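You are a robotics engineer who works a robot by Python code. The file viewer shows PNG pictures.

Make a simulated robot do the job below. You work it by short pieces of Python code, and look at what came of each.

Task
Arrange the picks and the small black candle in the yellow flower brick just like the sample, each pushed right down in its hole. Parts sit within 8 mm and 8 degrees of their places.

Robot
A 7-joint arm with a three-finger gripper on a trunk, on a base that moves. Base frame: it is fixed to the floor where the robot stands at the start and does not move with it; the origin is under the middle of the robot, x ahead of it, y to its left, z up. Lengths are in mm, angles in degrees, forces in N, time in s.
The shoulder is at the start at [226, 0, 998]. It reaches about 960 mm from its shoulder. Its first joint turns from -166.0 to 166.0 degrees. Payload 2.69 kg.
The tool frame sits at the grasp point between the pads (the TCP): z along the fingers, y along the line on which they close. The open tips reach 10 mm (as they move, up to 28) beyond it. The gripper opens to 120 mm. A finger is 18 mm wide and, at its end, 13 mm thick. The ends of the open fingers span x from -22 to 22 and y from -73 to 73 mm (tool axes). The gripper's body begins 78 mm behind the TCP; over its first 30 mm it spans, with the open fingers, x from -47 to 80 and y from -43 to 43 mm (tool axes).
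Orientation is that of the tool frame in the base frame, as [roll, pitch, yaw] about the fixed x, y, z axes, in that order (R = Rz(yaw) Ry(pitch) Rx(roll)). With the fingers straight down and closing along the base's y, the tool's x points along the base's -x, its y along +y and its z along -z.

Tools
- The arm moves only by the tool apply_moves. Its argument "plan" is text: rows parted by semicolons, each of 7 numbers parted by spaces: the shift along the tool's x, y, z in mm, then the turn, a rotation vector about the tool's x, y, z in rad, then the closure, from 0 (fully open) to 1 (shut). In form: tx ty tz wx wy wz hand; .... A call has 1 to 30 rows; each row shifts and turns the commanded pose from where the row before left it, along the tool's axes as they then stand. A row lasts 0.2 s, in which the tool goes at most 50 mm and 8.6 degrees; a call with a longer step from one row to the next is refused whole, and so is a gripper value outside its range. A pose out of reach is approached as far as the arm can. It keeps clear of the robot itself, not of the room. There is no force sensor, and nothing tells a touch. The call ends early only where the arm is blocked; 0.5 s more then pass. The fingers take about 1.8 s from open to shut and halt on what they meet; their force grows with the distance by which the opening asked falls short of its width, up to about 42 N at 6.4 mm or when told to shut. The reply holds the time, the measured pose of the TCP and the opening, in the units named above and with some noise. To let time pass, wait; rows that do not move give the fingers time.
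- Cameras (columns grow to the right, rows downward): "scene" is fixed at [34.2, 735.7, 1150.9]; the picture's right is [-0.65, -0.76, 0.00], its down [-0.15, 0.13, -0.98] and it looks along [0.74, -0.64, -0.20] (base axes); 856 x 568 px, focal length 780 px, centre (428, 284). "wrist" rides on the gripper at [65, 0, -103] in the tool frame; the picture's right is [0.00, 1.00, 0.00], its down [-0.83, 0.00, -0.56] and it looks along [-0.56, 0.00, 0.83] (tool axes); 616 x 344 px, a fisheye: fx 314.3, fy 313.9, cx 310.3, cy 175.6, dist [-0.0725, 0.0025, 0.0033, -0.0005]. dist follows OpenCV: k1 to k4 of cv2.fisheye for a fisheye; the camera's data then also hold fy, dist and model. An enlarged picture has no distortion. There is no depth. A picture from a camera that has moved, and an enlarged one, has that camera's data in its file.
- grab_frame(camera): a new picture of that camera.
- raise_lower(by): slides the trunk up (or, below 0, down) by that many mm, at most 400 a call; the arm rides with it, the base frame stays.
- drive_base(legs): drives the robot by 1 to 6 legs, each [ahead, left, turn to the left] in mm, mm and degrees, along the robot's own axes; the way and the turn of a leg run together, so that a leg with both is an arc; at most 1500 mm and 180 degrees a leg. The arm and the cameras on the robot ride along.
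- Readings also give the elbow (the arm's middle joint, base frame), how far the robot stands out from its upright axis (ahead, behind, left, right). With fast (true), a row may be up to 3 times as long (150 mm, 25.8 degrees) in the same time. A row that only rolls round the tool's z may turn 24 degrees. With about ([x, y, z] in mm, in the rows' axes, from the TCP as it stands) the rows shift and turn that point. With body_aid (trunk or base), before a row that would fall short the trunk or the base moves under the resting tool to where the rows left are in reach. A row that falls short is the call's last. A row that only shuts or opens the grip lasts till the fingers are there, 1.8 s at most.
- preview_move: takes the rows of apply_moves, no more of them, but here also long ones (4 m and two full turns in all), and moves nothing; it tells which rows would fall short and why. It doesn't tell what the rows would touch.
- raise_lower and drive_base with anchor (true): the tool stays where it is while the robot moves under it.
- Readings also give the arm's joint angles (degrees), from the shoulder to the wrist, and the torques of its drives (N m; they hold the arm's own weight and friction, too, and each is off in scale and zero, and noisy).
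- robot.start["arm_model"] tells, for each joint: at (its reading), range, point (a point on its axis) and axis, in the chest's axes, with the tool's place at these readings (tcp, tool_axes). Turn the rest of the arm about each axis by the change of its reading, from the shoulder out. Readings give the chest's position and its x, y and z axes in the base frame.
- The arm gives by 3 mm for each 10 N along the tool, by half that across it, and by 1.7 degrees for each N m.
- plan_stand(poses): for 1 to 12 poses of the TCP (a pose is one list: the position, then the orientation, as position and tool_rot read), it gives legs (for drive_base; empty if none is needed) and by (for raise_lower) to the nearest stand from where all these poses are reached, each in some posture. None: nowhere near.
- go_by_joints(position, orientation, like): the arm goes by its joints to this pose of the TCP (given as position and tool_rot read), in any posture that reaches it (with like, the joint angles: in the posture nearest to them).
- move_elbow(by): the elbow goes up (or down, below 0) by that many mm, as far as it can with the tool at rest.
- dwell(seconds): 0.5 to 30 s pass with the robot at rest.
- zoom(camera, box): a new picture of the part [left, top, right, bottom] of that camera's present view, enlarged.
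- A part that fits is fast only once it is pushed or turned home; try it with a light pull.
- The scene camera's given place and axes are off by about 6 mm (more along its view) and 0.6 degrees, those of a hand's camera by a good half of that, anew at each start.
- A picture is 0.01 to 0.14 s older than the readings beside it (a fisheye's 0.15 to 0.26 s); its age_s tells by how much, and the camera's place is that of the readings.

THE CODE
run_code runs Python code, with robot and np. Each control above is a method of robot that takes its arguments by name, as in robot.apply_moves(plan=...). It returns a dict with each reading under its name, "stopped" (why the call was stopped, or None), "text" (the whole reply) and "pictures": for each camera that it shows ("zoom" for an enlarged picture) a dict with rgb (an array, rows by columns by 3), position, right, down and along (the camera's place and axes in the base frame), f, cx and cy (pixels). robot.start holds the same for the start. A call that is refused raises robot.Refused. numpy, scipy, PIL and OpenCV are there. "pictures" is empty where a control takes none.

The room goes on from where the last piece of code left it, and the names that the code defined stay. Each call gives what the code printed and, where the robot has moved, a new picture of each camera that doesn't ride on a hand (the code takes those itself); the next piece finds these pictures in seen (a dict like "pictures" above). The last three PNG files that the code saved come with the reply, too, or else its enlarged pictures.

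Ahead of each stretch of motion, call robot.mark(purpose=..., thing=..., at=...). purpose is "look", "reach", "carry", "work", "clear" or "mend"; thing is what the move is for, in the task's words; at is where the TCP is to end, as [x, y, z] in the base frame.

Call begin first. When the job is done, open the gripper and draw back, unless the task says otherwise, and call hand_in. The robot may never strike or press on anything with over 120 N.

Request:
begin()

```text
The code runs in /workdir/runs/start0.
clock: 0.0
position: [397.0, -299.8, 1091.2]
tool_rot: [-180.0, 0.0, 179.9]
finger_gap: 119.9
joint angles: [-2.6, 113.8, 52.3, 108.9, 52.1, 113.5, 57.3]
joint torques: [-0.68, 12.84, -6.56, -4.24, -0.03, 0.09, 0.0]
elbow: [549.9, -12.4, 1163.6]
trunk travel left (down, up): [-575.0, 38.0]
robot x, y, heading: [-1.9, -3.1, -0.0]
stands out: [624.0, 306.0, 306.0, 381.0]
chest position: [126.6, -0.6, 998.6]
chest axes: [[1.0, 0.0, 0.0], [0.0, 1.0, 0.0], [0.0, 0.0, 1.0]]
at 0 s; pictures: scene
```

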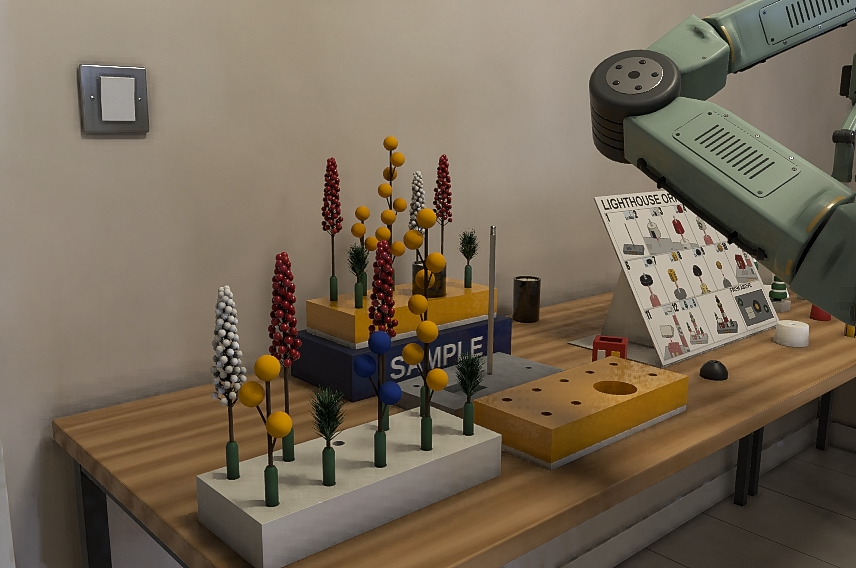

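```python
from PIL import Image
import json
print({k:(v if k not in('pictures',) else None) for k,v in robot.start.items() if k!='text'})
p=robot.start['pictures']['scene']
print({k:v for k,v in p.items() if k!='rgb'})
z1=robot.zoom(camera='scene',box=[280,120,560,400])
Image.fromarray(z1['pictures']['zoom']['rgb']).save('z1.png')
print({k:v for k,v in z1['pictures']['zoom'].items() if k!='rgb'}, z1['pictures']['zoom']['rgb'].shape)
z2=robot.zoom(camera='scene',box=[180,200,520,568])
Image.fromarray(z2['pictures']['zoom']['rgb']).save('z2.png')
w=robot.grab_frame(camera='wrist')
Image.fromarray(w['pictures']['wrist']['rgb']).save('w.png')
print({k:v for k,v in w['pictures']['wrist'].items() if k!='rgb'})
```

```text
{'stopped': None, 'clock': 0.0, 'position': [397.0, -299.8, 1091.2], 'tool_rot': [-180.0, 0.0, 179.9], 'finger_gap': 119.9, 'joint angles': [-2.6, 113.8, 52.3, 108.9, 52.1, 113.5, 57.3], 'joint torques': [-0.68, 12.84, -6.56, -4.24, -0.03, 0.09, 0.0], 'elbow': [549.9, -12.4, 1163.6], 'trunk travel left (down, up)': [-575.0, 38.0], 'robot x, y, heading': [-1.9, -3.1, -0.0], 'stands out': [624.0, 306.0, 306.0, 381.0], 'chest position': [126.6, -0.6, 998.6], 'chest axes': [[1.0, 0.0, 0.0], [0.0, 1.0, 0.0], [0.0, 0.0, 1.0]], 'pictures': None, 'arm_model': {'at': [-2.58, 113.79, 52.32, 108.91, 52.13, 113.45, 57.32], 'range': [[-164.0, 164.0], [-66.0, 124.0], [-147.0, 147.0], [2.0, 147.0], [-164.0, 164.0], [-115.0, 115.0], [-172.0, 172.0]], 'point': [[100.0, 0.0, 100.0], [100.0, 0.0, 0.0], [198.7, 4.4, 43.6], [421.6, -13.5, 164.9], [392.7, -110.2, 230.7], [271.3, -299.1, 328.2], [271.3, -299.1, 258.2]], 'axis': [[0.0, 0.0, -1.0], [0.0449, -0.999, 0.0], [0.9141, 0.0411, 0.4034], [0.3464, -0.5963, -0.7242], [-0.4956, -0.7717, 0.3984], [0.8414, -0.5405, -0.0002], [-0.0004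, -0.0003, -1.0]], 'slides': [False, False, False, False, False, False, False], 'tcp': [271.2, -299.2, 92.8], 'tool_axes': [[-1.0, 0.0006, 0.0004], [0.0006, 1.0, -0.0003], [-0.0004, -0.0003, -1.0]]}}
{'position': array([  34.2,  735.7, 1150.9]), 'right': array([-0.6506, -0.7594,  0.    ]), 'down': array([-0.1531,  0.1311, -0.9795]), 'along': array([ 0.7438, -0.6373, -0.2016]), 'f': 780.3, 'cx': 428.0, 'cy': 284.0, 'age_s': 0.04}
{'position': array([  34.2,  735.7, 1150.9]), 'right': array([-0.6506, -0.7594,  0.    ]), 'down': array([-0.1531,  0.1311, -0.9795]), 'along': array([ 0.7438, -0.6373, -0.2016]), 'f': 1582.9, 'cx': 444.2, 'cy': 332.7, 'age_s': 0.04} (568, 856, 3)
{'position': array([ 334.6, -298.6, 1192.3]), 'right': array([-3.8e-03,  1.0e+00, -7.0e-04]), 'down': array([0.8306, 0.0034, 0.557 ]), 'along': array([ 0.557 ,  0.0016, -0.8306]), 'f': 314.3, 'cx': 310.3, 'cy': 175.6, 'fy': 313.9, 'dist': array([-0.0725,  0.0025,  0.0033, -0.0005]), 'model': 'fisheye', 'age_s': 0.222}
at 0 s; pictures: z1.png, z2.png, w.png
```

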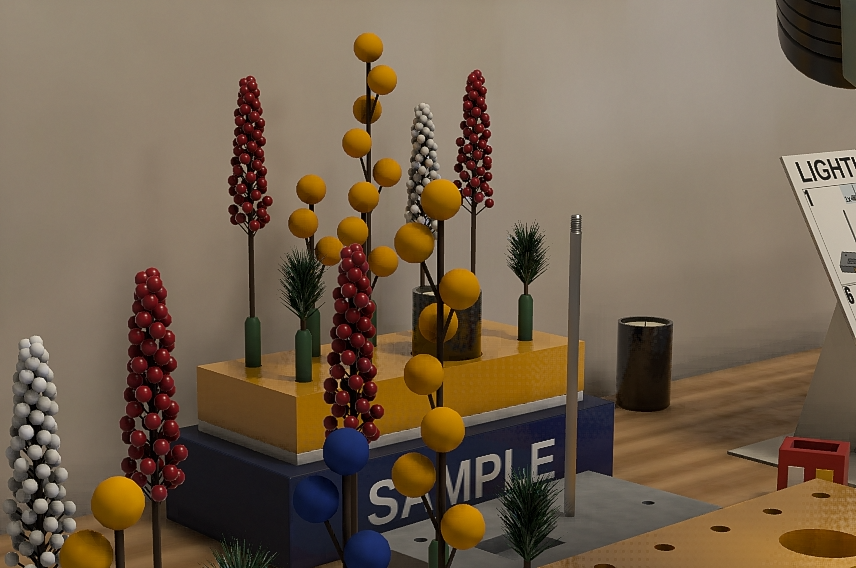

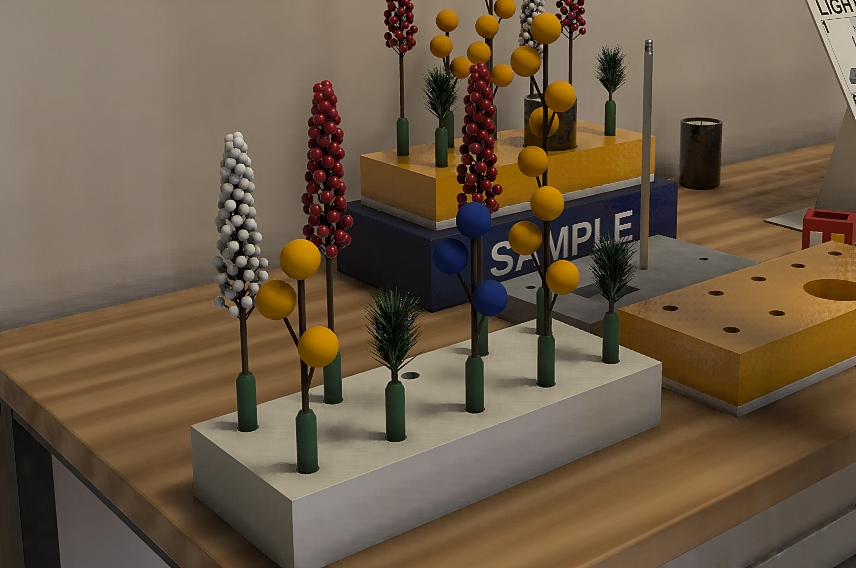

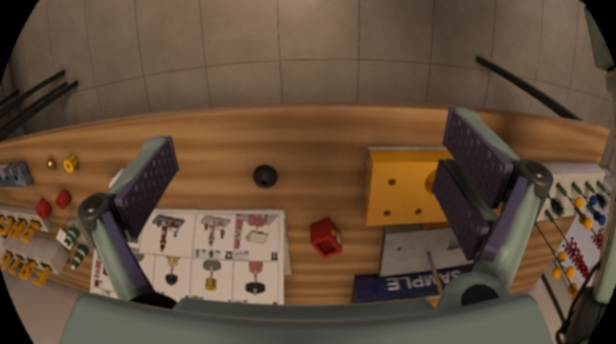

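```python
def Z(cam,box,name):
    z=robot.zoom(camera=cam,box=box)['pictures']['zoom']
    Image.fromarray(z['rgb']).save(name+'.png')
    return z
P={}
P['s_brick']=Z('scene',[465,340,700,496],'a')
P['s_sample']=Z('scene',[300,220,510,360],'b')
P['s_supply']=Z('scene',[195,370,505,568],'c')
```

```text
at 0 s; pictures: a.png, b.png, c.png
```

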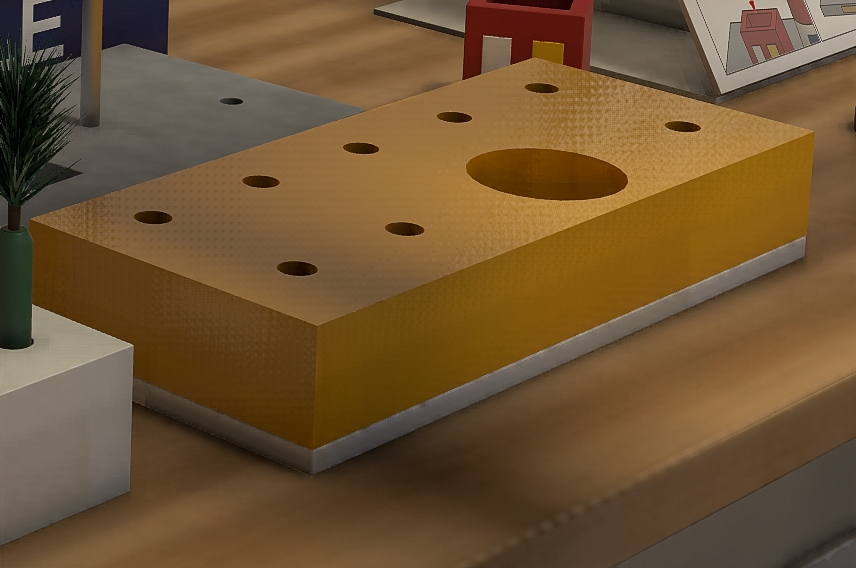

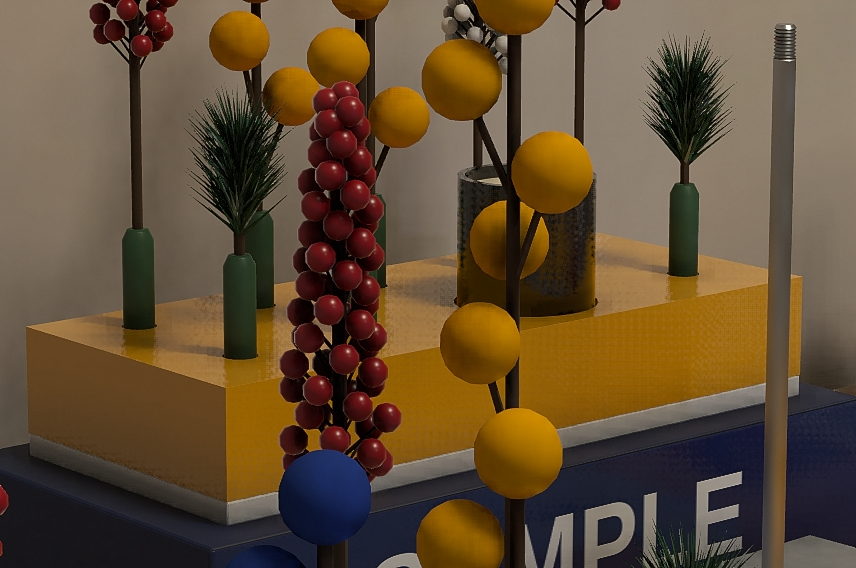

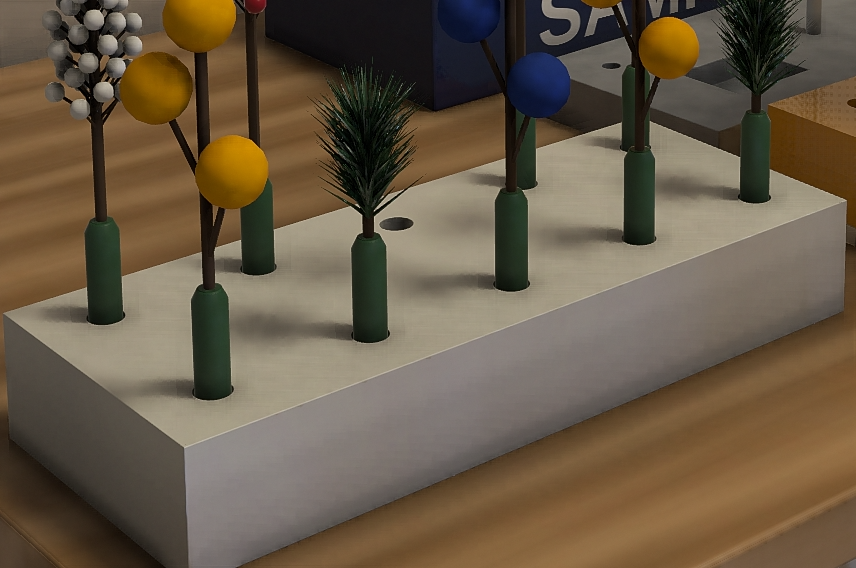

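```python
P['w0_a']=Z('wrist',[340,120,616,344],'a')
P['w0_b']=Z('wrist',[350,130,470,310],'b')
P['w0_c']=Z('wrist',[500,140,616,310],'c')
for k in ['w0_a','w0_b','w0_c']:
    print({a:v for a,v in P[k].items() if a!='rgb'}, P[k]['rgb'].shape)
```

```text
{'position': array([ 334.6, -298.6, 1192.3]), 'right': array([-3.8e-03,  1.0e+00, -7.0e-04]), 'down': array([0.8306, 0.0034, 0.557 ]), 'along': array([ 0.557 ,  0.0016, -0.8306]), 'f': 249.2, 'cx': 81.3, 'cy': 81.3, 'age_s': 0.222} (616, 616, 3)
{'position': array([ 334.6, -298.6, 1192.3]), 'right': array([-3.8e-03,  1.0e+00, -7.0e-04]), 'down': array([0.8306, 0.0034, 0.557 ]), 'along': array([ 0.557 ,  0.0016, -0.8306]), 'f': 887.8, 'cx': -27.8, 'cy': 146.2, 'age_s': 0.222} (616, 616, 3)
{'position': array([ 334.6, -298.6, 1192.3]), 'right': array([-3.8e-03,  1.0e+00, -7.0e-04]), 'down': array([0.8306, 0.0034, 0.557 ]), 'along': array([ 0.557 ,  0.0016, -0.8306]), 'f': 262.1, 'cx': 53.7, 'cy': 53.7, 'age_s': 0.222} (616, 616, 3)
at 0 s; pictures: a.png, b.png, c.png
```

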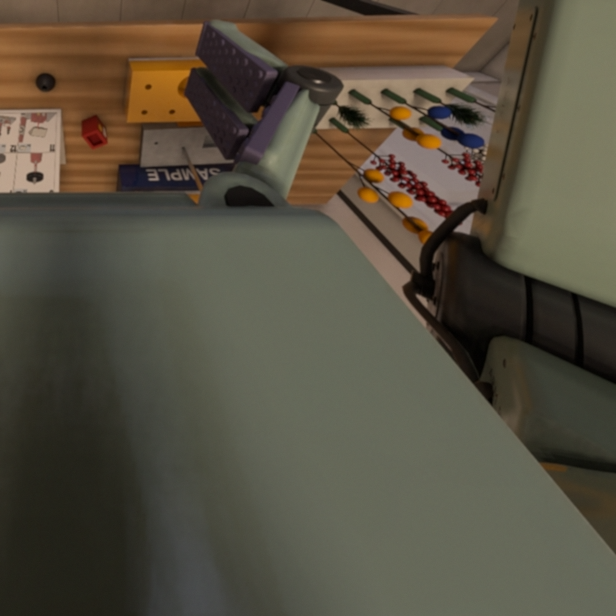

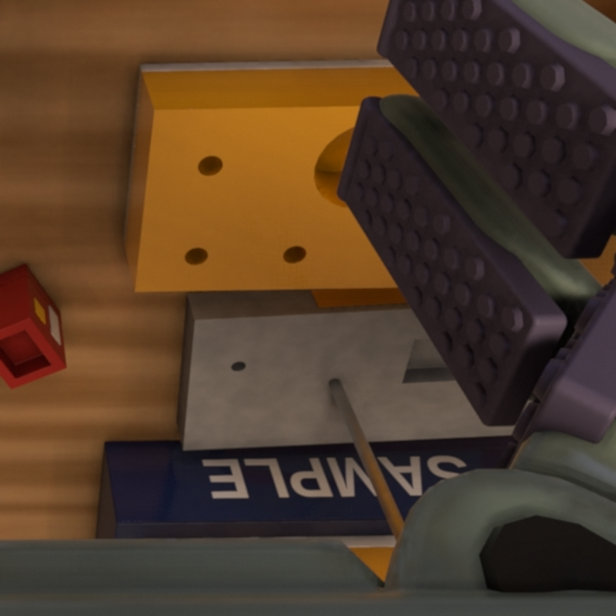

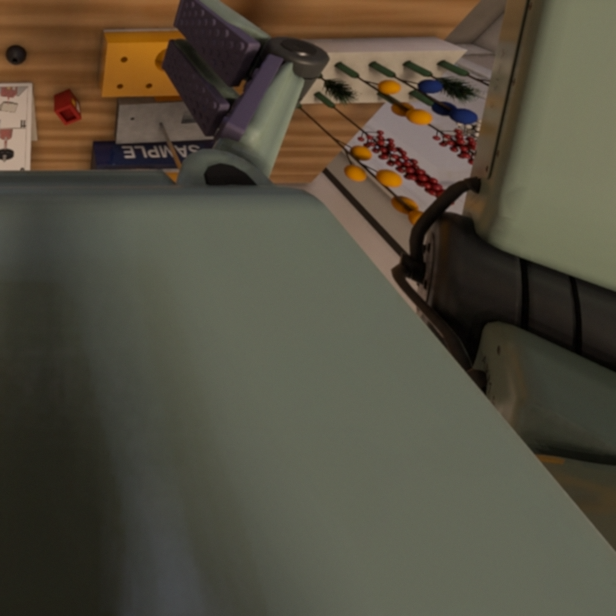

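```python
import cv2
from scipy.spatial.transform import Rotation as Rot
np.set_printoptions(precision=1,suppress=True,linewidth=150)
def ray(p,u,v):
    if p.get('model')=='fisheye':
        K=np.array([[p['f'],0,p['cx']],[0,p['fy'],p['cy']],[0,0,1.]])
        x,y=cv2.fisheye.undistortPoints(np.array([[[u,v]]],float),K,np.array(p['dist'],float))[0,0]
    else:
        x=(u-p['cx'])/p['f'];y=(v-p['cy'])/p['f']
    d=x*np.array(p['right'])+y*np.array(p['down'])+np.array(p['along'])
    return np.array(p['position'],float),d/np.linalg.norm(d)
def tri(*rs):
    A=np.zeros((3,3));b=np.zeros(3)
    for o,d in rs:
        M=np.eye(3)-np.outer(d,d);A+=M;b+=M@o
    X=np.linalg.solve(A,b)
    return X,[round(float(np.linalg.norm(np.cross(X-o,d))),1) for o,d in rs]
def onz(p,u,v,z):
    o,d=ray(p,u,v);return o+d*(z-o[2])/d[2]
def proj(p,X):
    X=np.array(X,float)-np.array(p['position'])
    c=np.array([X@p['right'],X@p['down'],X@p['along']])
    if p.get('model')=='fisheye':
        K=np.array([[p['f'],0,p['cx']],[0,p['fy'],p['cy']],[0,0,1.]])
        return cv2.fisheye.projectPoints(c.reshape(1,1,3),np.zeros(3),np.zeros(3),K,np.array(p['dist'],float))[0][0,0]
    return np.array([p['cx']+p['f']*c[0]/c[2],p['cy']+p['f']*c[1]/c[2]])
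for a,b in [((682,126),(210,165)),((541,88),(196,256)),((454,117),(294,255)),((813,131),(154,109)),((534,58),(135,291)),((805,256),(141,64)),((231,101),(238,366)),((90,125),(335,384))]:
    print(tri(ray(P['s_brick'],*a),ray(P['w0_b'],*b)))
```

```text
(array([ 610. , -169.7,  808.3]), [5.5, 5.5])
(array([ 673.7, -168. ,  808.2]), [5.4, 5.4])
(array([ 672.7, -111.9,  808.2]), [5.5, 5.5])
(array([ 575.2, -203.7,  808.1]), [5.4, 5.4])
(array([ 700.9, -200.1,  807.9]), [5.2, 5.2])
(array([ 575. , -202.9,  759.3]), [4.7, 4.7])
(array([ 791.5, -117.6,  784. ]), [5.7, 5.7])
(array([806.9, -49.5, 784.9]), [5.0, 5.0])
at 0 s; pictures: none, as the robot has not moved
```

```python
print('brick')
for n,uv in dict(B1=(153,217),B2=(261,181),B3=(360,148),B4=(454,117),B5=(541,88),F1=(297,268),F2=(404,229),C=(547,174),F5=(682,126),c1=(319,324),c2=(813,131),c3=(534,58),c4=(30,219)).items():
    print(n,onz(P['s_brick'],*uv,808))
print('bottom corner', onz(P['s_brick'],314,474,759))
# supply height: corner top (185,447); other (133,345) in s_brick top and (130,492) bottom
b=onz(P['s_brick'],130,492,759);print('supply bottom corner',b)
for z in [800,805,810,815,820]:print(z,onz(P['s_brick'],133,345,z))
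print('supply')
for n,uv in dict(b1=(105,319),b2=(258,270),b3=(397,223),b4=(522,184),b5=(635,147),f1=(213,392),f2=(371,336),f3=(512,285),f4=(639,240),f5=(755,198),c1=(185,447),c2=(4,314),c3=(846,200)).items():
    print(n,onz(P['s_supply'],*uv,812))
P['s_full']=robot.start['pictures']['scene']
print('candle',onz(P['s_full'],526,319,759))
print('table edge',onz(P['s_full'],53,421,759),onz(P['s_full'],850,352,759), onz(P['s_full'],400,548,759))
P['s_candle']=Z('scene',[470,255,590,335],'a')
P['s_tops']=Z('scene',[300,125,510,265],'b')
P['s_suptops']=Z('scene',[195,200,505,410],'c')
```

```text
brick
B1 [682.3  48.6 808. ]
B2 [683.   -8.2 808. ]
B3 [683.6 -64.1 808. ]
B4 [ 684.  -120.7  808. ]
B5 [ 684.7 -176.9  808. ]
F1 [617.4  47.8 808. ]
F2 [617.8  -8.3 808. ]
C [620.4 -92.9 808. ]
F5 [ 620.3 -178.1  808. ]
c1 [580.8  79.4 808. ]
c2 [ 584.4 -210.7  808. ]
c3 [ 711.5 -208.7  808. ]
c4 [708.7  82.5 808. ]
bottom corner [578.5  82.2 759. ]
supply bottom corner [607.3 135.8 759. ]
800 [620.4 122.1 800. ]
805 [612.1 130.8 805. ]
810 [603.7 139.6 810. ]
815 [595.4 148.3 815. ]
820 [587.  157.1 820. ]
supply
b1 [695.6 419.6 812. ]
b2 [696.3 357.3 812. ]
b3 [698.9 293.4 812. ]
b4 [698.7 231.9 812. ]
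b5 [700.1 169.9 812. ]
f1 [622.9 417.7 812. ]
f2 [623.3 355.6 812. ]
f3 [624.4 293.4 812. ]
f4 [624.8 231.9 812. ]
f5 [625.8 169.5 812. ]
c1 [596.7 442.4 812. ]
c2 [722.7 445.  812. ]
c3 [600.5 143.1 812. ]
candle [1080.  -424.3  759. ]
table edge [1114.3  474.1  759. ] [ 551.3 -679.9  759. ] [560.2 319.8 759. ]
at 0 s; pictures: a.png, b.png, c.png
```

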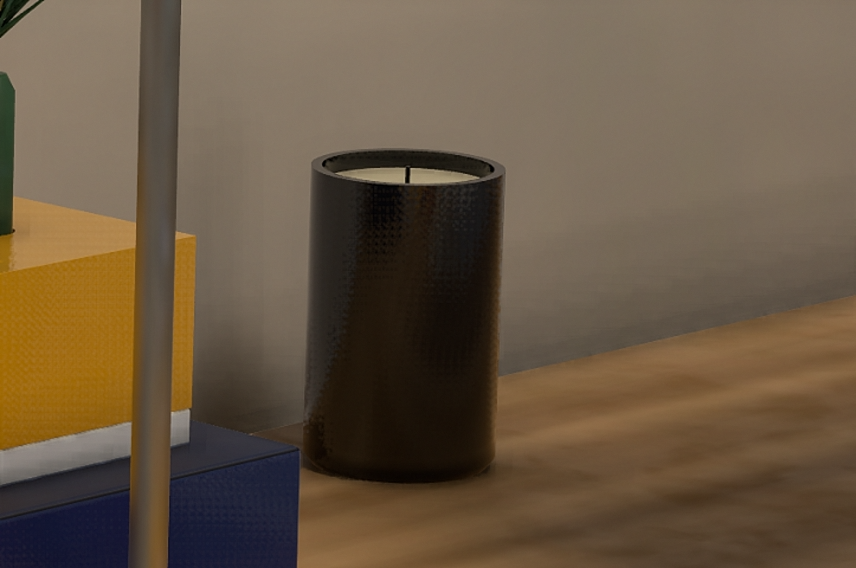

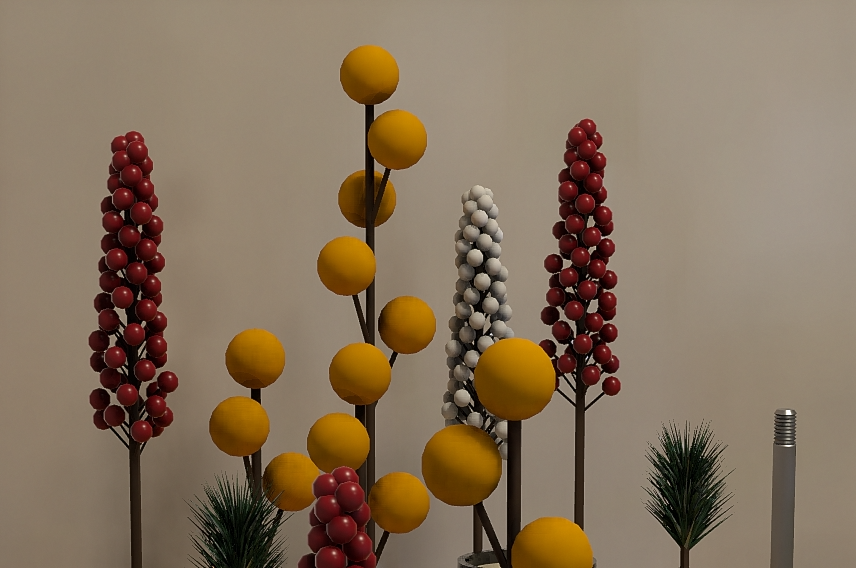

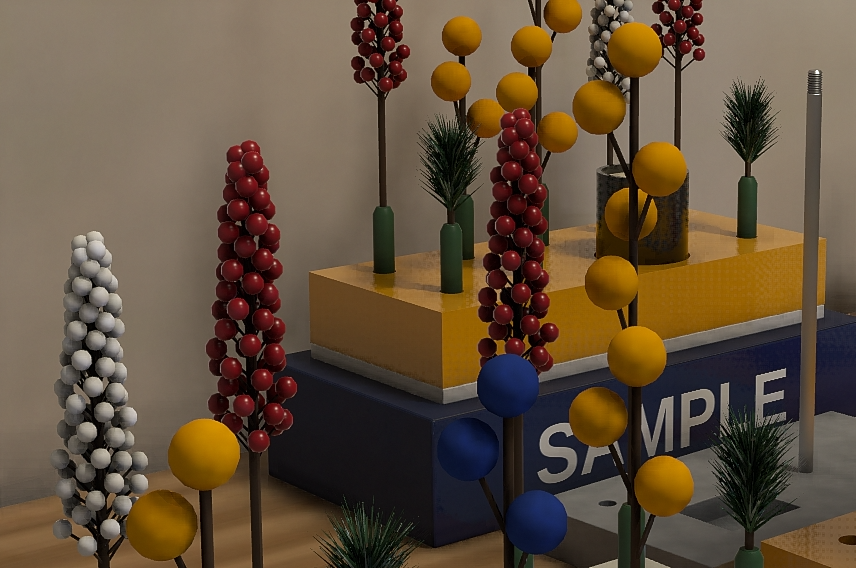

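```python
def hgt(p,u,v,xy):
    o,d=ray(p,u,v)
    t=((np.array(xy[:2])-o[:2])@d[:2])/(d[:2]@d[:2])
    X=o+t*d
    lat=np.cross(d[:2]/np.linalg.norm(d[:2]),X[:2]-np.array(xy[:2]))
    return round(X[2],1),round(float(lat),1),round(float(t*(d@p['along'])/p['f']),3)
S={n:onz(P['s_supply'],*uv,808) for n,uv in dict(b1=(105,319),b2=(258,270),b3=(397,223),b4=(522,184),b5=(635,147),f1=(213,392),f2=(371,336),f3=(512,285),f4=(639,240),f5=(755,198)).items()}
print(S)
print('sleeve top f1',hgt(P['s_supply'],210,288,S['f1']),'f2',hgt(P['s_supply'],369,236,S['f2']),'pine top',hgt(P['s_supply'],366,65,S['f2']),'pine wid',hgt(P['s_supply'],313,100,S['f2']),hgt(P['s_supply'],420,185,S['f2']))
print('f1 balls',[hgt(P['s_supply'],*uv,S['f1']) for uv in [(231,171),(156,88),(199,16)]])
print('b1 bottom',hgt(P['s_supply'],98,120,S['b1']),hgt(P['s_supply'],44,90,S['b1']),'top',hgt(P['s_suptops'],90,232,S['b1']))
print('b2',hgt(P['s_suptops'],256,455,S['b2']),hgt(P['s_suptops'],297,388,S['b2']),hgt(P['s_suptops'],245,141,S['b2']))
print('b4 top',hgt(P['s_suptops'],520,109,S['b4']))
print('b5',[hgt(P['s_suptops'],*uv,S['b5']) for uv in [(633,50),(600,107),(659,167),(631,212),(611,283)]])
print('f4',[hgt(P['s_suptops'],*uv,S['f4']) for uv in [(636,356),(598,415),(664,485)]])
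print('f3',[hgt(P['s_suptops'],*uv,S['f3']) for uv in [(507,385),(467,448),(536,520)]])
# sample
for z in [860,865,870,875,880]:
    c=[onz(P['s_sample'],*uv,z) for uv in [(226,387),(27,327),(803,277)]]
    print(z,c,np.linalg.norm(c[0]-c[1]),np.linalg.norm(c[0]-c[2]))
# easel & rod
print('rod',onz(P['s_brick'],90,125,784),hgt(P['s_suptops'],815,70,onz(P['s_brick'],90,125,784)))
print('easel',onz(P['s_full'],662,367,759),onz(P['s_full'],779,324,759),onz(P['s_full'],568,343,759))
```

```text
{'b1': array([703.5, 415.9, 808. ]), 'b2': array([704.1, 352.8, 808. ]), 'b3': array([706.7, 288.1, 808. ]), 'b4': array([706.5, 225.9, 808. ]), 'b5': array([707.9, 163.2, 808. ]), 'f1': array([629.9, 414. , 808. ]), 'f2': array([630.3, 351.1, 808. ]), 'f3': array([631.3, 288.2, 808. ]), 'f4': array([631.7, 226. , 808. ]), 'f5': array([632.8, 162.8, 808. ])}
sleeve top f1 (np.float64(845.1), -0.5, 0.329) f2 (np.float64(845.5), -0.3, 0.348) pine top (np.float64(907.9), -0.8, 0.342) pine wid (np.float64(896.4), 17.5, 0.342) (np.float64(863.6), -18.3, 0.347)
f1 balls [(np.float64(885.3), -8.8, 0.326), (np.float64(915.5), 13.7, 0.321), (np.float64(938.6), -0.7, 0.321)]
b1 bottom (np.float64(883.0), -1.3, 0.351) (np.float64(895.8), 16.3, 0.347) top (np.float64(1001.6), -2.2, 0.347)
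b2 (np.float64(907.6), -1.5, 0.375) (np.float64(933.0), -17.5, 0.374) (np.float64(1026.9), -1.9, 0.364)
b4 top (np.float64(1026.1), -2.4, 0.403)
b5 [(np.float64(1045.0), -1.1, 0.42), (np.float64(1020.8), 12.9, 0.423), (np.float64(995.1), -12.1, 0.425), (np.float64(975.6), -0.2, 0.427), (np.float64(944.5), 8.4, 0.43)]
f4 [(np.float64(938.6), -0.6, 0.385), (np.float64(915.1), 14.2, 0.387), (np.float64(886.7), -11.4, 0.39)]
f3 [(np.float64(938.7), -0.4, 0.366), (np.float64(915.0), 14.6, 0.368), (np.float64(886.6), -10.5, 0.371)]
860 [array([997.9,  58.3, 860. ]), array([1135.6,   60.9,  860. ]), array([ 997.2, -254.1,  860. ])] 137.7426106988914 312.36963571687096
865 [array([981.3,  69.9, 865. ]), array([1116.7,   72.5,  865. ]), array([ 980.6, -237.1,  865. ])] 135.37508559234442 307.0006148210843
870 [array([964.8,  81.6, 870. ]), array([1097.7,   84.1,  870. ]), array([ 964.1, -220.1,  870. ])] 133.00756048579788 301.6315939252975
875 [array([948.2,  93.2, 875. ]), array([1078.8,   95.7,  875. ]), array([ 947.5, -203.1,  875. ])] 130.64003537925078 296.2625730295108
880 [array([931.6, 104.9, 880. ]), array([1059.9,  107.3,  880. ]), array([ 931., -186.,  880.])] 128.27251027270435 290.89355213372403
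rod [820.  -58.8 784. ] (np.float64(1006.9), -1.3, 0.531)
easel [ 716.5 -355.1  759. ] [ 724.1 -777.3  759. ] [ 909.2 -349.9  759. ]
at 0 s; pictures: none, as the robot has not moved
```

```python
H={n:onz(P['s_brick'],*uv,808) for n,uv in dict(B1=(153,217),B2=(261,181),B3=(360,148),B4=(454,117),B5=(541,88),F1=(297,268),F2=(404,229),C=(547,174),F5=(682,126)).items()}
off=np.array([931.6-580.8,104.9-79.4,72])
p=Z('scene',[260,125,560,335],'a');P['s_samp2']=p
im=p['rgb'].copy()
for n,X in H.items():
    a=proj(p,X+off);b=proj(p,X+off+[0,0,250])
    cv2.line(im,tuple(int(t) for t in a),tuple(int(t) for t in b),(0,255,255),1)
    cv2.putText(im,n,(int(a[0])-10,int(a[1])+16),0,0.5,(255,255,255),1)
Image.fromarray(im).save('b.png')
for n,uvs in dict(B3=[(370,74),(397,139),(366,197),(346,265),(407,324)],F2=[(360,373),(338,442),(399,503)],B2=[(255,357),(239,426),(291,481)],B1=[(130,131)],B4=[(478,186)],B5=[(585,119)]).items():
    print(n,[ (hgt(P['s_tops'],*uv,H[n]+off)[0]-880,)+hgt(P['s_tops'],*uv,H[n]+off)[1:] for uv in uvs])
```

```text
B3 [(np.float64(239.9000000000001), -3.3, 0.393), (np.float64(214.70000000000005), -13.7, 0.395), (np.float64(192.0), -1.3, 0.396), (np.float64(165.20000000000005), 6.9, 0.398), (np.float64(141.70000000000005), -17.1, 0.399)]
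F2 [(np.float64(132.20000000000005), -2.2, 0.373), (np.float64(106.39999999999998), 6.3, 0.375), (np.float64(83.10000000000002), -16.3, 0.376)]
B2 [(np.float64(132.70000000000005), -1.4, 0.388), (np.float64(105.79999999999995), 5.3, 0.39), (np.float64(83.89999999999998), -14.6, 0.392)]
B1 [(np.float64(220.9000000000001), -2.3, 0.371)]
B4 [(np.float64(194.0999999999999), -2.5, 0.407)]
B5 [(np.float64(219.5999999999999), -4.4, 0.417)]
at 0 s; pictures: a.png, b.png
```

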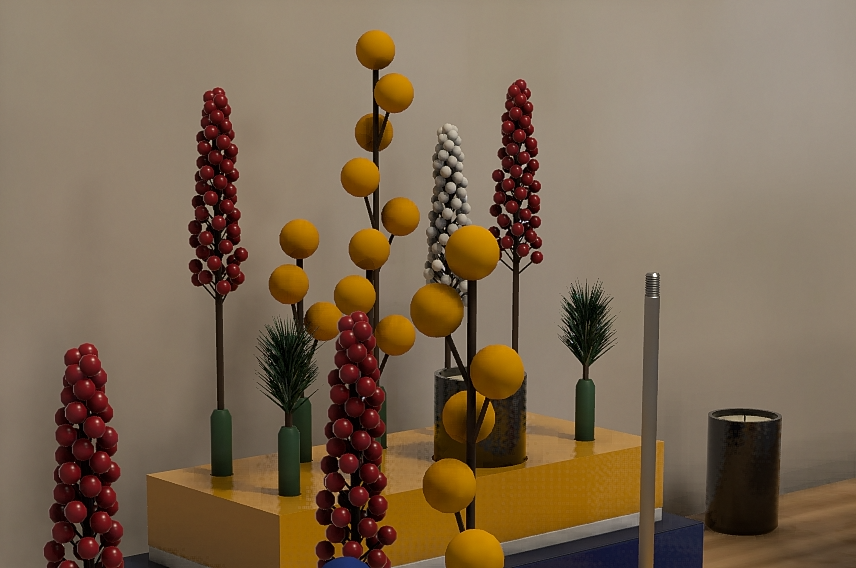

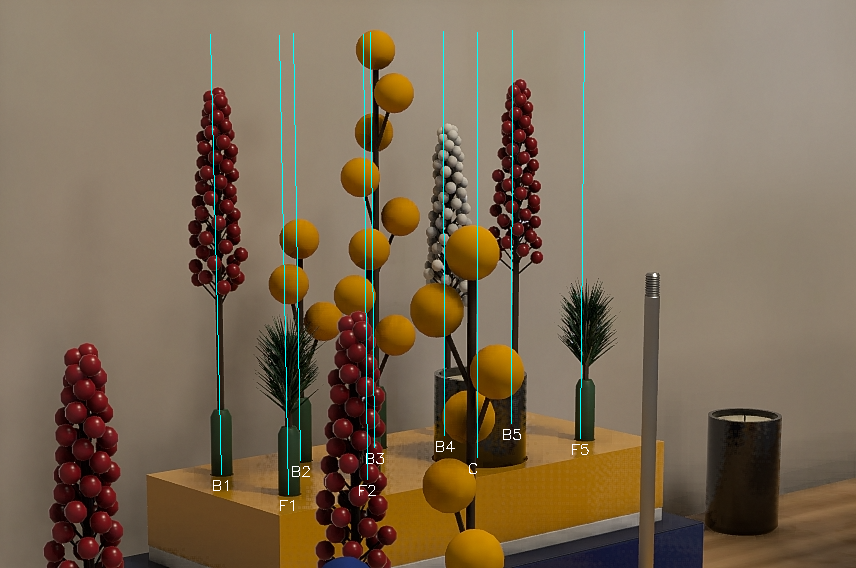

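```python
from scipy.optimize import least_squares
AM=robot.start['arm_model']
q0=np.array(AM['at']);PT=np.array(AM['point']);AX=np.array(AM['axis']);AX/=np.linalg.norm(AX,axis=1)[:,None]
RNG=np.array(AM['range']);TCP0=np.array(AM['tcp']);TA0=Rot.from_matrix(np.array(AM['tool_axes']).T).as_matrix()
def fk(q,chest):
    R=np.eye(3);t=np.zeros(3);pts=[]
    for i in range(7):
        pts.append(R@PT[i]+t+chest)
        Ri=Rot.from_rotvec(AX[i]*np.radians(q[i]-q0[i])).as_matrix()
        t=R@(PT[i]-Ri@PT[i])+t;R=R@Ri
    return R@TCP0+t+chest,R@TA0,np.array(pts)
def Rt(head,tilt,roll=0):
    h=np.radians(head);t=np.radians(tilt)
    z=np.array([np.cos(h)*np.cos(t),np.sin(h)*np.cos(t),-np.sin(t)])
    x=np.array([np.cos(h)*np.sin(t),np.sin(h)*np.sin(t),np.cos(t)])
    return np.column_stack([x,np.cross(z,x),z])@Rot.from_euler('z',roll,degrees=True).as_matrix()
def ik(p,R,chest,qi,w=0.02):
    def f(q):
        P_,R_,_=fk(q,chest)
        return np.r_[P_-p,Rot.from_matrix(R.T@R_).as_rotvec()*300,w*(q-qi)]
    s=least_squares(f,np.clip(qi,RNG[:,0]+1,RNG[:,1]-1),bounds=(RNG[:,0],RNG[:,1]))
    return s.x,np.linalg.norm(s.fun[:6])
print(fk(q0,np.array([126.6,-.6,998.6])))
chest=np.array([126.6-150,130,998.6])
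rng=np.random.default_rng(0)
sols=[]
for i in range(40):
    q,e=ik(np.array([470,0,950.]),Rt(0,15),chest,rng.uniform(RNG[:,0],RNG[:,1]) if i else q0)
    if e<1: sols.append((np.abs(q-q0).max(),q,fk(q,chest)[2][3]))
for s in sorted(sols,key=lambda s:s[0]):print(round(s[0]),s[1],s[2])
```

```text
(array([ 397.8, -299.8, 1091.4]), array([[-1.,  0., -0.],
       [ 0.,  1., -0.],
       [ 0., -0., -1.]]), array([[ 226.6,   -0.6, 1098.6],
       [ 226.6,   -0.6,  998.6],
       [ 325.3,    3.8, 1042.2],
       [ 548.2,  -14.1, 1163.5],
       [ 519.3, -110.8, 1229.3],
       [ 397.9, -299.7, 1326.8],
       [ 397.9, -299.7, 1256.8]]))
at 0 s; pictures: none, as the robot has not moved
```

```python
D=18.0
def gp(xy,h,head,tilt=15,d=D):
    R=Rt(head,tilt);return np.array([xy[0],xy[1],808+h])-R[:,2]*d,R
seq=[(S['f1'],27,0),(H['B2'],27,0),(S['b1'],27,-20),(H['B4'],27,0),(S['b2'],65,-55),(H['B5'],65,0),(S['f5'],27,0),(H['F5'],27,0),(S['b5'],65,20),(H['B3'],65,0),(S['f4'],27,10),(H['F2'],27,0),(S['b4'],65,20),(H['B1'],65,-25),(S['f2'],27,-20),(H['F1'],27,-20)]
chest=np.array([126.6-200,150,998.6])
sols=[]
p_,R_=gp(H['B2'],80,0)
for i in range(60):
    q,e=ik(p_,R_,chest,rng.uniform(RNG[:,0],RNG[:,1]) if i else q0,w=0.002)
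    if e<1: sols.append((np.abs(q-q0).max(),q,fk(q,chest)[2][3]))
for s in sorted(sols,key=lambda s:s[0]):print(round(s[0]),s[1],s[2])
```

```text
155 [ 78.5  91.4 -97.8 115.6  12.7 -37.2 -97.2] [ 132.7 -195.7 1002.7]
163 [ -34.2  102.1  104.9  115.6  164.    75.1 -105.6] [ 338.3  320.9 1065.3]
163 [ -34.2  102.1  104.9  115.6  164.    75.1 -105.6] [ 338.3  320.9 1065.3]
163 [ -34.2  102.1  104.9  115.6  164.    75.1 -105.6] [ 338.3  320.9 1065.3]
163 [ -34.2  102.1  104.9  115.6  164.    75.1 -105.6] [ 338.3  320.9 1065.3]
163 [ -34.2  102.1  104.9  115.6  164.    75.1 -105.6] [ 338.3  320.9 1065.3]
169 [  79.2   82.2  -92.   115.6   18.2  -39.6 -111.6] [ 127.6 -193.6  948.5]
177 [  65.4  124.  -124.7  115.6  -13.2  -37.3  -38. ] [ 181.9 -119.4 1183.3]
177 [  65.4  124.  -124.7  115.6  -13.2  -37.3  -38. ] [ 181.9 -119.4 1183.3]
180 [-23.3 124.  124.7 115.6 -23.5 -66.9  50.4] [ 322.4  246.1 1183.3]
180 [-23.3 124.  124.7 115.6 -23.5 -66.9  50.4] [ 322.4  246.1 1183.3]
180 [-23.3 124.  124.7 115.6 -23.5 -66.9  50.4] [ 322.4  246.1 1183.3]
181 [ 33.6  27.1 -14.8 115.6  23.2 -67.2 172. ] [193.4  50.  693.7]
184 [ 13.6  26.6   8.7 115.6  20.8 -70.6 163.1] [212.2  99.4 692.4]
185 [  9.8  26.9  13.2 115.6  20.2 -71.2 161.3] [216.  108.9 693.3]
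185 [  78.9   70.8  -84.7  115.6   23.   -43.7 -127.7] [ 126.5 -177.9  883.4]
186 [  1.3  28.2  23.3 115.6  18.9 -72.6 157.2] [225.  131.3 696.8]
189 [-34.9  99.6 103.2 115.6 -15.  -75.8  76.9] [ 338.4  325.6 1050.6]
189 [-16.4  34.7  45.7 115.6  14.9 -75.9 146.1] [249.5 189.5 716.6]
190 [  78.5   67.3  -82.3  115.6   24.1  -45.1 -132.3] [ 127.4 -170.2  863.9]
191 [-101.7  -66.    98.6  115.6   24.5  -45.6 -134. ] [ 127.8 -167.   857. ]
191 [-25.7  42.1  58.8 115.6  11.1 -78.  136.7] [269.3 233.2 743.7]
192 [-29.3  46.9  64.9 115.6   8.7 -78.9 131.2] [280.2 255.9 763.5]
193 [-37.3  79.3  90.2 115.6  -6.4 -79.6  97.5] [329.4 336.  931.6]
193 [-32.3  52.5  70.6 115.6   6.1 -79.7 125.2] [291.6 278.3 788.5]
193 [ 146.4  -55.7 -106.5  115.6    4.5  -80.   121.8] [297.5 289.5 803.8]
194 [143.8 -66.  -98.6 115.6  -0.3 -80.4 111. ] [314.1 317.5 856.9]
194 [143.8 -66.  -98.6 115.6  -0.3 -80.4 111. ] [314.1 317.5 856.9]
194 [143.8 -66.  -98.6 115.6  -0.3 -80.4 111. ] [314.1 317.5 856.9]
194 [143.8 -66.  -98.6 115.6  -0.3 -80.4 111. ] [314.1 317.5 856.9]
194 [143.8 -66.  -98.6 115.6  -0.3 -80.4 111. ] [314.1 317.5 856.9]
205 [  69.7   44.5  -62.   115.6 -153.    55.6   19.6] [147.3 -87.  753.5]
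205 [  68.6   43.1  -60.2  115.6 -153.1   56.4   17.9] [149.5 -79.7 747.7]
206 [  76.2   57.1  -74.7  115.6 -153.8   49.5   35. ] [ 133.1 -140.4  811.2]
207 [  77.8   63.4  -79.6  115.6 -154.9   46.7   42.7] [ 129.  -160.1  843.2]
207 [  48.7   30.3  -33.1  115.6 -155.1   64.    -0. ] [177.9   6.9 702.9]
208 [-101.7  -66.    98.6  115.6 -155.6   45.6   46. ] [ 127.9 -167.   857. ]
208 [  74.4   52.6  -70.7  115.6   26.7  -51.6 -150.6] [ 137.2 -123.3  789.1]
209 [  78.8   70.   -84.2  115.6 -156.7   44.    51.2] [ 126.7 -176.2  878.7]
209 [  78.9   71.1  -84.9  115.6 -157.1   43.6   52.7] [ 126.5 -178.4  884.8]
211 [  79.3   76.2  -88.2  115.6 -159.1   41.7   59.7] [ 126.3 -187.1  913.8]
214 [  -1.4   28.8   26.6  115.6 -161.6   73.1  -24.2] [228.2 138.9 698.5]
216 [  -9.9   31.5   37.2  115.6 -163.4   74.6  -29.2] [239.3 165.5 706.5]
216 [ -12.4   32.6   40.3  115.6 -164.    75.1  -30.9] [242.9 174.1 709.8]
218 [  69.6   44.3  -61.8  115.6   27.   -55.7 -160.6] [147.6 -85.9 752.6]
218 [  69.5   44.2  -61.6  115.6   27.   -55.8 -160.7] [147.7 -85.5 752.3]
229 [  59.8   35.5  -47.4  115.6   26.2  -60.6 -172. ] [163.8 -34.3 719.3]
at 0 s; pictures: none, as the robot has not moved
```

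```python
from scipy.spatial.transform import Slerp
def track(poses,q,chest,n=6,verbose=False):
    worst=99;out=[]
    pp,RR,_=fk(q,chest);emax=0
    mid=RNG.mean(1)
    for p_,R_ in poses:
        sl=Slerp([0,1],Rot.from_matrix([RR,R_]))
        for s in np.linspace(0,1,n+1)[1:]:
            q,e=ik(pp+(p_-pp)*s,sl(s).as_matrix(),chest,q,w=0.003)
            emax=max(emax,e)
            worst=min(worst,np.min(np.minimum(q-RNG[:,0],RNG[:,1]-q)))
        pp,RR=p_,R_
        if verbose:print(q,fk(q,chest)[2][3],round(e,1))
    return round(worst,1),round(emax,1)
poses=[gp(*s) for s in seq]
for cx,cy in [(-200,150),(-200,220),(-150,200),(-250,200)]:
    chest=np.array([126.6+cx,cy,998.6])
    for qi in ([78.5,91.4,-97.8,115.6,12.7,-37.2,-97.2],[78.9,70.8,-84.7,115.6,23,-43.7,-127.7],[69.7,44.5,-62,115.6,-153,55.6,19.6],[-16.4,34.7,45.7,115.6,14.9,-75.9,146.1],[13.6,26.6,8.7,115.6,20.8,-70.6,163.1]):
        q,e=ik(*gp(H['B2'],80,0),chest,np.array(qi),w=0.003)
        print(cx,cy,qi,track(poses,q,chest))
```

```text
-200 150 [78.5, 91.4, -97.8, 115.6, 12.7, -37.2, -97.2] (np.float64(0.0), np.float64(0.0))
-200 150 [78.9, 70.8, -84.7, 115.6, 23, -43.7, -127.7] (np.float64(0.0), np.float64(0.0))
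-200 150 [69.7, 44.5, -62, 115.6, -153, 55.6, 19.6] (np.float64(0.0), np.float64(38.4))
-200 150 [-16.4, 34.7, 45.7, 115.6, 14.9, -75.9, 146.1] (np.float64(0.0), np.float64(212.5))
-200 150 [13.6, 26.6, 8.7, 115.6, 20.8, -70.6, 163.1] (np.float64(0.0), np.float64(212.5))
-200 220 [78.5, 91.4, -97.8, 115.6, 12.7, -37.2, -97.2] (np.float64(0.0), np.float64(0.0))
-200 220 [78.9, 70.8, -84.7, 115.6, 23, -43.7, -127.7] (np.float64(0.0), np.float64(0.0))
-200 220 [69.7, 44.5, -62, 115.6, -153, 55.6, 19.6] (np.float64(0.0), np.float64(35.0))
-200 220 [-16.4, 34.7, 45.7, 115.6, 14.9, -75.9, 146.1] (np.float64(0.0), np.float64(0.0))
-200 220 [13.6, 26.6, 8.7, 115.6, 20.8, -70.6, 163.1] (np.float64(0.0), np.float64(0.0))
-150 200 [78.5, 91.4, -97.8, 115.6, 12.7, -37.2, -97.2] (np.float64(0.0), np.float64(0.0))
-150 200 [78.9, 70.8, -84.7, 115.6, 23, -43.7, -127.7] (np.float64(0.0), np.float64(0.0))
-150 200 [69.7, 44.5, -62, 115.6, -153, 55.6, 19.6] (np.float64(0.0), np.float64(43.0))
-150 200 [-16.4, 34.7, 45.7, 115.6, 14.9, -75.9, 146.1] (np.float64(0.0), np.float64(0.0))
-150 200 [13.6, 26.6, 8.7, 115.6, 20.8, -70.6, 163.1] (np.float64(0.0), np.float64(0.0))
-250 200 [78.5, 91.4, -97.8, 115.6, 12.7, -37.2, -97.2] (np.float64(7.3), np.float64(0.0))
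-250 200 [78.9, 70.8, -84.7, 115.6, 23, -43.7, -127.7] (np.float64(6.5), np.float64(0.0))
-250 200 [69.7, 44.5, -62, 115.6, -153, 55.6, 19.6] (np.float64(0.0), np.float64(34.9))
-250 200 [-16.4, 34.7, 45.7, 115.6, 14.9, -75.9, 146.1] (np.float64(0.0), np.float64(213.9))
-250 200 [13.6, 26.6, 8.7, 115.6, 20.8, -70.6, 163.1] (np.float64(0.0), np.float64(213.9))
at 0 s; pictures: none, as the robot has not moved
```

```python
for cx,cy in [(-220,150),(-220,220)]:
    chest=np.array([126.6+cx,cy,998.6])
    q,e=ik(*gp(H['B2'],80,0),chest,np.array([78.9,70.8,-84.7,115.6,23,-43.7,-127.7]),w=0.003)
    print(cx,cy,track(poses,q,chest,verbose=True))
r=robot.preview_move(plan="0 100 0 0 0 0 0")
print(r)
def rpy(R): return list(np.round(Rot.from_matrix(R).as_euler('xyz',degrees=True),2))
print(robot.plan_stand(poses=[[float(x) for x in list(p_)+rpy(R_)] for p_,R_ in poses[:12]])['text'])
```

```text
[  21.4   60.6  -84.   109.8  -10.3  -87.6 -105.9] [312.9  67.6 824.9] 0.0
[  77.1   70.8  -91.5  110.1   13.9  -38.  -119.6] [ 116.9 -173.2  879.7] 0.0
[  3.6  67.9 -78.6  81.5  -9.3 -95.8 -95.9] [344.2 163.1 869.6] 0.0
[  82.4   81.8  -97.4   99.3   19.5  -19.9 -115.5] [  88.4 -197.9  943. ] 0.0
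[ -13.4   79.4  -77.6   46.    -0.6 -112.6  -85.2] [344.1 265.8 939.8] 0.0
[  82.8   92.7 -101.4   93.1   23.4  -10.2 -109. ] [  86.1 -202.7 1008.9] 0.0
[  63.3   73.3  -97.9  125.2    0.2  -64.5 -101.2] [ 192.1 -141.1  890.8] 0.0
[  92.7   88.  -102.8  103.    11.9  -11.1 -104.2] [  23.9 -210.7  978.5] 0.0
[  62.2   89.4  -98.5  108.    14.8  -26.4 -102.7] [ 205.  -152.3  989.9] 0.0
[  79.5   89.4  -98.4  106.7   14.3  -27.8 -101.7] [ 106.5 -197.5  990. ] 0.0
[  59.1   78.  -100.   124.5    1.5  -57.5  -98.3] [ 216.6 -133.2  917.8] 0.0
[  85.1   83.1 -102.   121.9    3.9  -38.5  -98.7] [  71.4 -202.2  948.1] 0.0
[  55.5   88.3  -97.7  109.3   12.6  -34.5 -100.1] [ 238.9 -126.8  983.3] 0.0
[ 56.5  84.3 -95.3 112.7   7.5 -81.3 -89.6] [ 233.5 -128.9  959.6] 0.0
[  17.6   78.4  -95.5  104.7    3.7 -106.6  -82.9] [352.6  76.9 922.7] 0.0
[  65.8   84.9 -103.6  125.3    1.7  -79.2  -84.5] [ 184.3 -162.4  958.1] 0.0
-220 150 (np.float64(1.9), np.float64(0.0))
[  33.7   58.4  -86.1  117.    -9.5  -83.3 -109.4] [282.3  78.6 812.1] 0.0
[  81.4   74.9  -92.8  104.2   20.7  -27.9 -123.2] [  93.5 -117.9  903.3] 0.0
[ 14.9  65.8 -80.4  91.5  -9.9 -94.8 -98.4] [335.  168.3 856.3] 0.0
[  82.9   87.2 -101.5   89.9   23.6   -8.2 -114.8] [  85.3 -132.1  973.9] 0.0
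[   0.5   85.1  -92.2   62.6   15.4 -115.   -78. ] [365.4 252.1 966.9] 0.0
[  81.6   96.1 -106.2   81.7    9.7    1.9  -91.6] [  92.3 -130.2 1026.9] 0.0
[  71.1   85.2 -103.6  124.4    0.7  -54.   -90.5] [ 155.1 -107.5  960.2] 0.0
[  92.    90.7 -105.    91.8    1.     0.3  -90.9] [  28.1 -141.   993.7] 0.0
[  67.4   96.1 -103.7  104.7    5.6  -15.7  -88.9] [ 176.   -98.1 1028.6] 0.0
[  81.2   96.3 -104.3   99.1    6.2  -15.9  -87.7] [  94.9 -129.4 1029.5] 0.0
[  67.2   88.1 -105.1  124.4   -0.2  -47.3  -88.3] [177.1 -98.2 977.5] 0.0
[  88.6   91.  -105.8  115.7   -1.7  -26.8  -87.2] [  49.3 -139.1  995.1] 0.0
[  61.8   96.1 -103.5  108.     5.7  -24.3  -87.4] [ 206.   -80.2 1029. ] 0.0
[  63.    95.1 -102.6  111.6   11.5  -70.4  -80.6] [ 200.2  -84.5 1023.3] 0.0
[  27.4   87.2 -103.   112.4   10.6 -102.4  -74.9] [341.3  85.4 973.5] 0.0
[  71.9   96.2 -109.7  123.5    2.9  -67.9  -74.4] [ 149.8 -111.  1025.8] 0.0
-220 220 (np.float64(0.0), np.float64(0.0))
{'stopped': None, 'text': 'every row is in reach', 'every row is in reach': '', 'pictures': {}}
legs: [[-150.0, 225.0, 0.0]]
by: 0.0
at 0 s; pictures: scene
```

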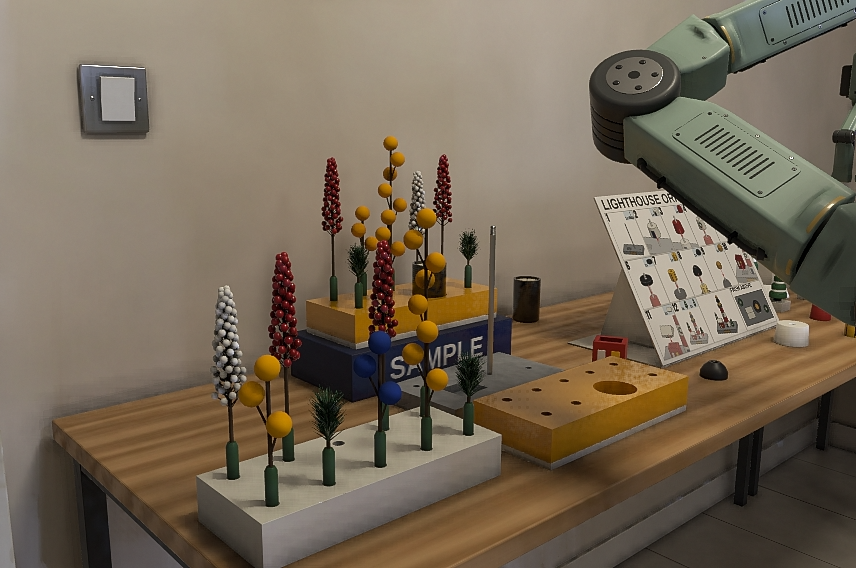

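```python
chest=np.array([126.6-220,150,998.6])
for pv in ([530,0,940.],):
  for qi in ([78.9,70.8,-84.7,115.6,23,-43.7,-127.7],[78.5,91.4,-97.8,115.6,12.7,-37.2,-97.2]):
    q1,e=ik(np.array(pv),Rt(0,15),chest,np.array(qi),w=0.003)
    print(q1,e)
    for s in np.linspace(0,1,9):
        q=q0+(q1-q0)*s;p_,R_,pts=fk(q,chest)
        print(p_,R_[:,2].round(1),pts[3],pts[5])
```

```text
[  94.1   73.9  -83.   136.6   29.7  -50.9 -126.5] 5.772200085075073e-05
[ 177.8 -149.2 1091.4] [-0. -0. -1.] [ 328.2  136.5 1163.5] [ 177.9 -149.1 1326.8]
[  15.2 -182.3 1179.9] [-0.4 -0.4 -0.8] [ 330.1   75.  1141.8] [ 109.8  -91.5 1375.4]
[-101.8 -100.  1306.2] [-0.8 -0.4 -0.4] [ 320.    13.8 1117. ] [  96.1  -13.3 1399.7]
[-103.    55.1 1422. ] [-1.   0.   0.1] [ 297.5  -45.1 1088.7] [ 130.7   55.  1393.6]
[  24.8  200.9 1478.7] [-0.7  0.5  0.5] [ 262.2  -99.2 1056.7] [ 193.8   92.9 1355.3]
[ 229.5  266.  1446.6] [-0.1  0.7  0.7] [ 214.3 -145.2 1021.2] [ 259.7   94.5 1288.2]
[ 424.3  228.2 1325.2] [0.5 0.7 0.5] [ 155.2 -179.4  983.1] [ 306.2   67.9 1199.7]
[ 534.4  119.3 1141.9] [0.9 0.4 0.2] [  87.8 -198.   943.3] [ 320.7   30.1 1100. ]
[530.  -0. 940.] [ 1.   0.  -0.3] [  16.6 -198.6  903. ] [ 302.6   -0.1 1000.9]
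[ 95.   97.6 -92.6 136.6  17.9 -41.1 -96.2] 6.263328052913311e-05
[ 177.8 -149.2 1091.4] [-0. -0. -1.] [ 328.2  136.5 1163.5] [ 177.9 -149.1 1326.8]
[   3.6 -170.  1185.9] [-0.4 -0.4 -0.9] [ 322.2   76.3 1159.1] [  89.4  -81.6 1386.5]
[-128.3  -65.1 1302.2] [-0.8 -0.3 -0.5] [ 306.8   19.2 1152. ] [  60.4   16.6 1416.8]
[-143.6  120.7 1398.1] [-1.   0.1 -0.1] [ 282.6  -34.9 1141.6] [  91.   108.6 1412.8]
[ -21.7  297.9 1435.7] [-0.8  0.6  0.3] [ 248.9  -85.4 1127.8] [ 162.6  164.9 1374.1]
[ 190.7  381.8 1395.3] [-0.2  0.9  0.4] [ 204.9 -131.  1110.5] [ 245.3  171.5 1304.6]
[ 404.2  336.  1280.9] [0.4 0.9 0.3] [ 149.9 -169.2 1090.3] [ 308.4  132.3 1212. ]
[ 532.4  186.1 1117.2] [0.9 0.5 0. ] [  84.4 -196.3 1068. ] [ 330.    66.3 1106.8]
[530.  -0. 940.] [ 1.   0.  -0.3] [  10.4 -208.7 1044.5] [ 302.6   -0.1 1000.9]
at 0 s; pictures: none, as the robot has not moved
```

```python
robot.mark(purpose='reach',thing='short yellow pick',at=[612,414,840])
r=robot.drive_base(legs=[[-220,150,0]])
print(r['text'])
P['w1']=robot.grab_frame(camera='wrist')['pictures']['wrist'];Image.fromarray(P['w1']['rgb']).save('w.png')
```

```text
clock: 2.1
position: [179.3, -150.6, 1090.5]
tool_rot: [-180.0, 0.0, 179.9]
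finger_gap: 119.9
joint angles: [-2.6, 113.8, 52.3, 108.9, 52.1, 113.5, 57.3]
joint torques: [-0.53, 12.93, -7.0, -4.29, 0.02, 0.03, 0.09]
elbow: [329.5, 133.9, 1165.2]
trunk travel left (down, up): [-575.0, 38.0]
robot x, y, heading: [-216.1, 149.6, -0.1]
stands out: [623.0, 306.0, 306.0, 381.0]
chest position: [-91.0, 150.0, 998.2]
chest axes: [[1.0, 0.0, 0.0003], [0.0, 1.0, -0.0001], [-0.0003, 0.0001, 1.0]]
at 2 s; pictures: scene, w.png
```

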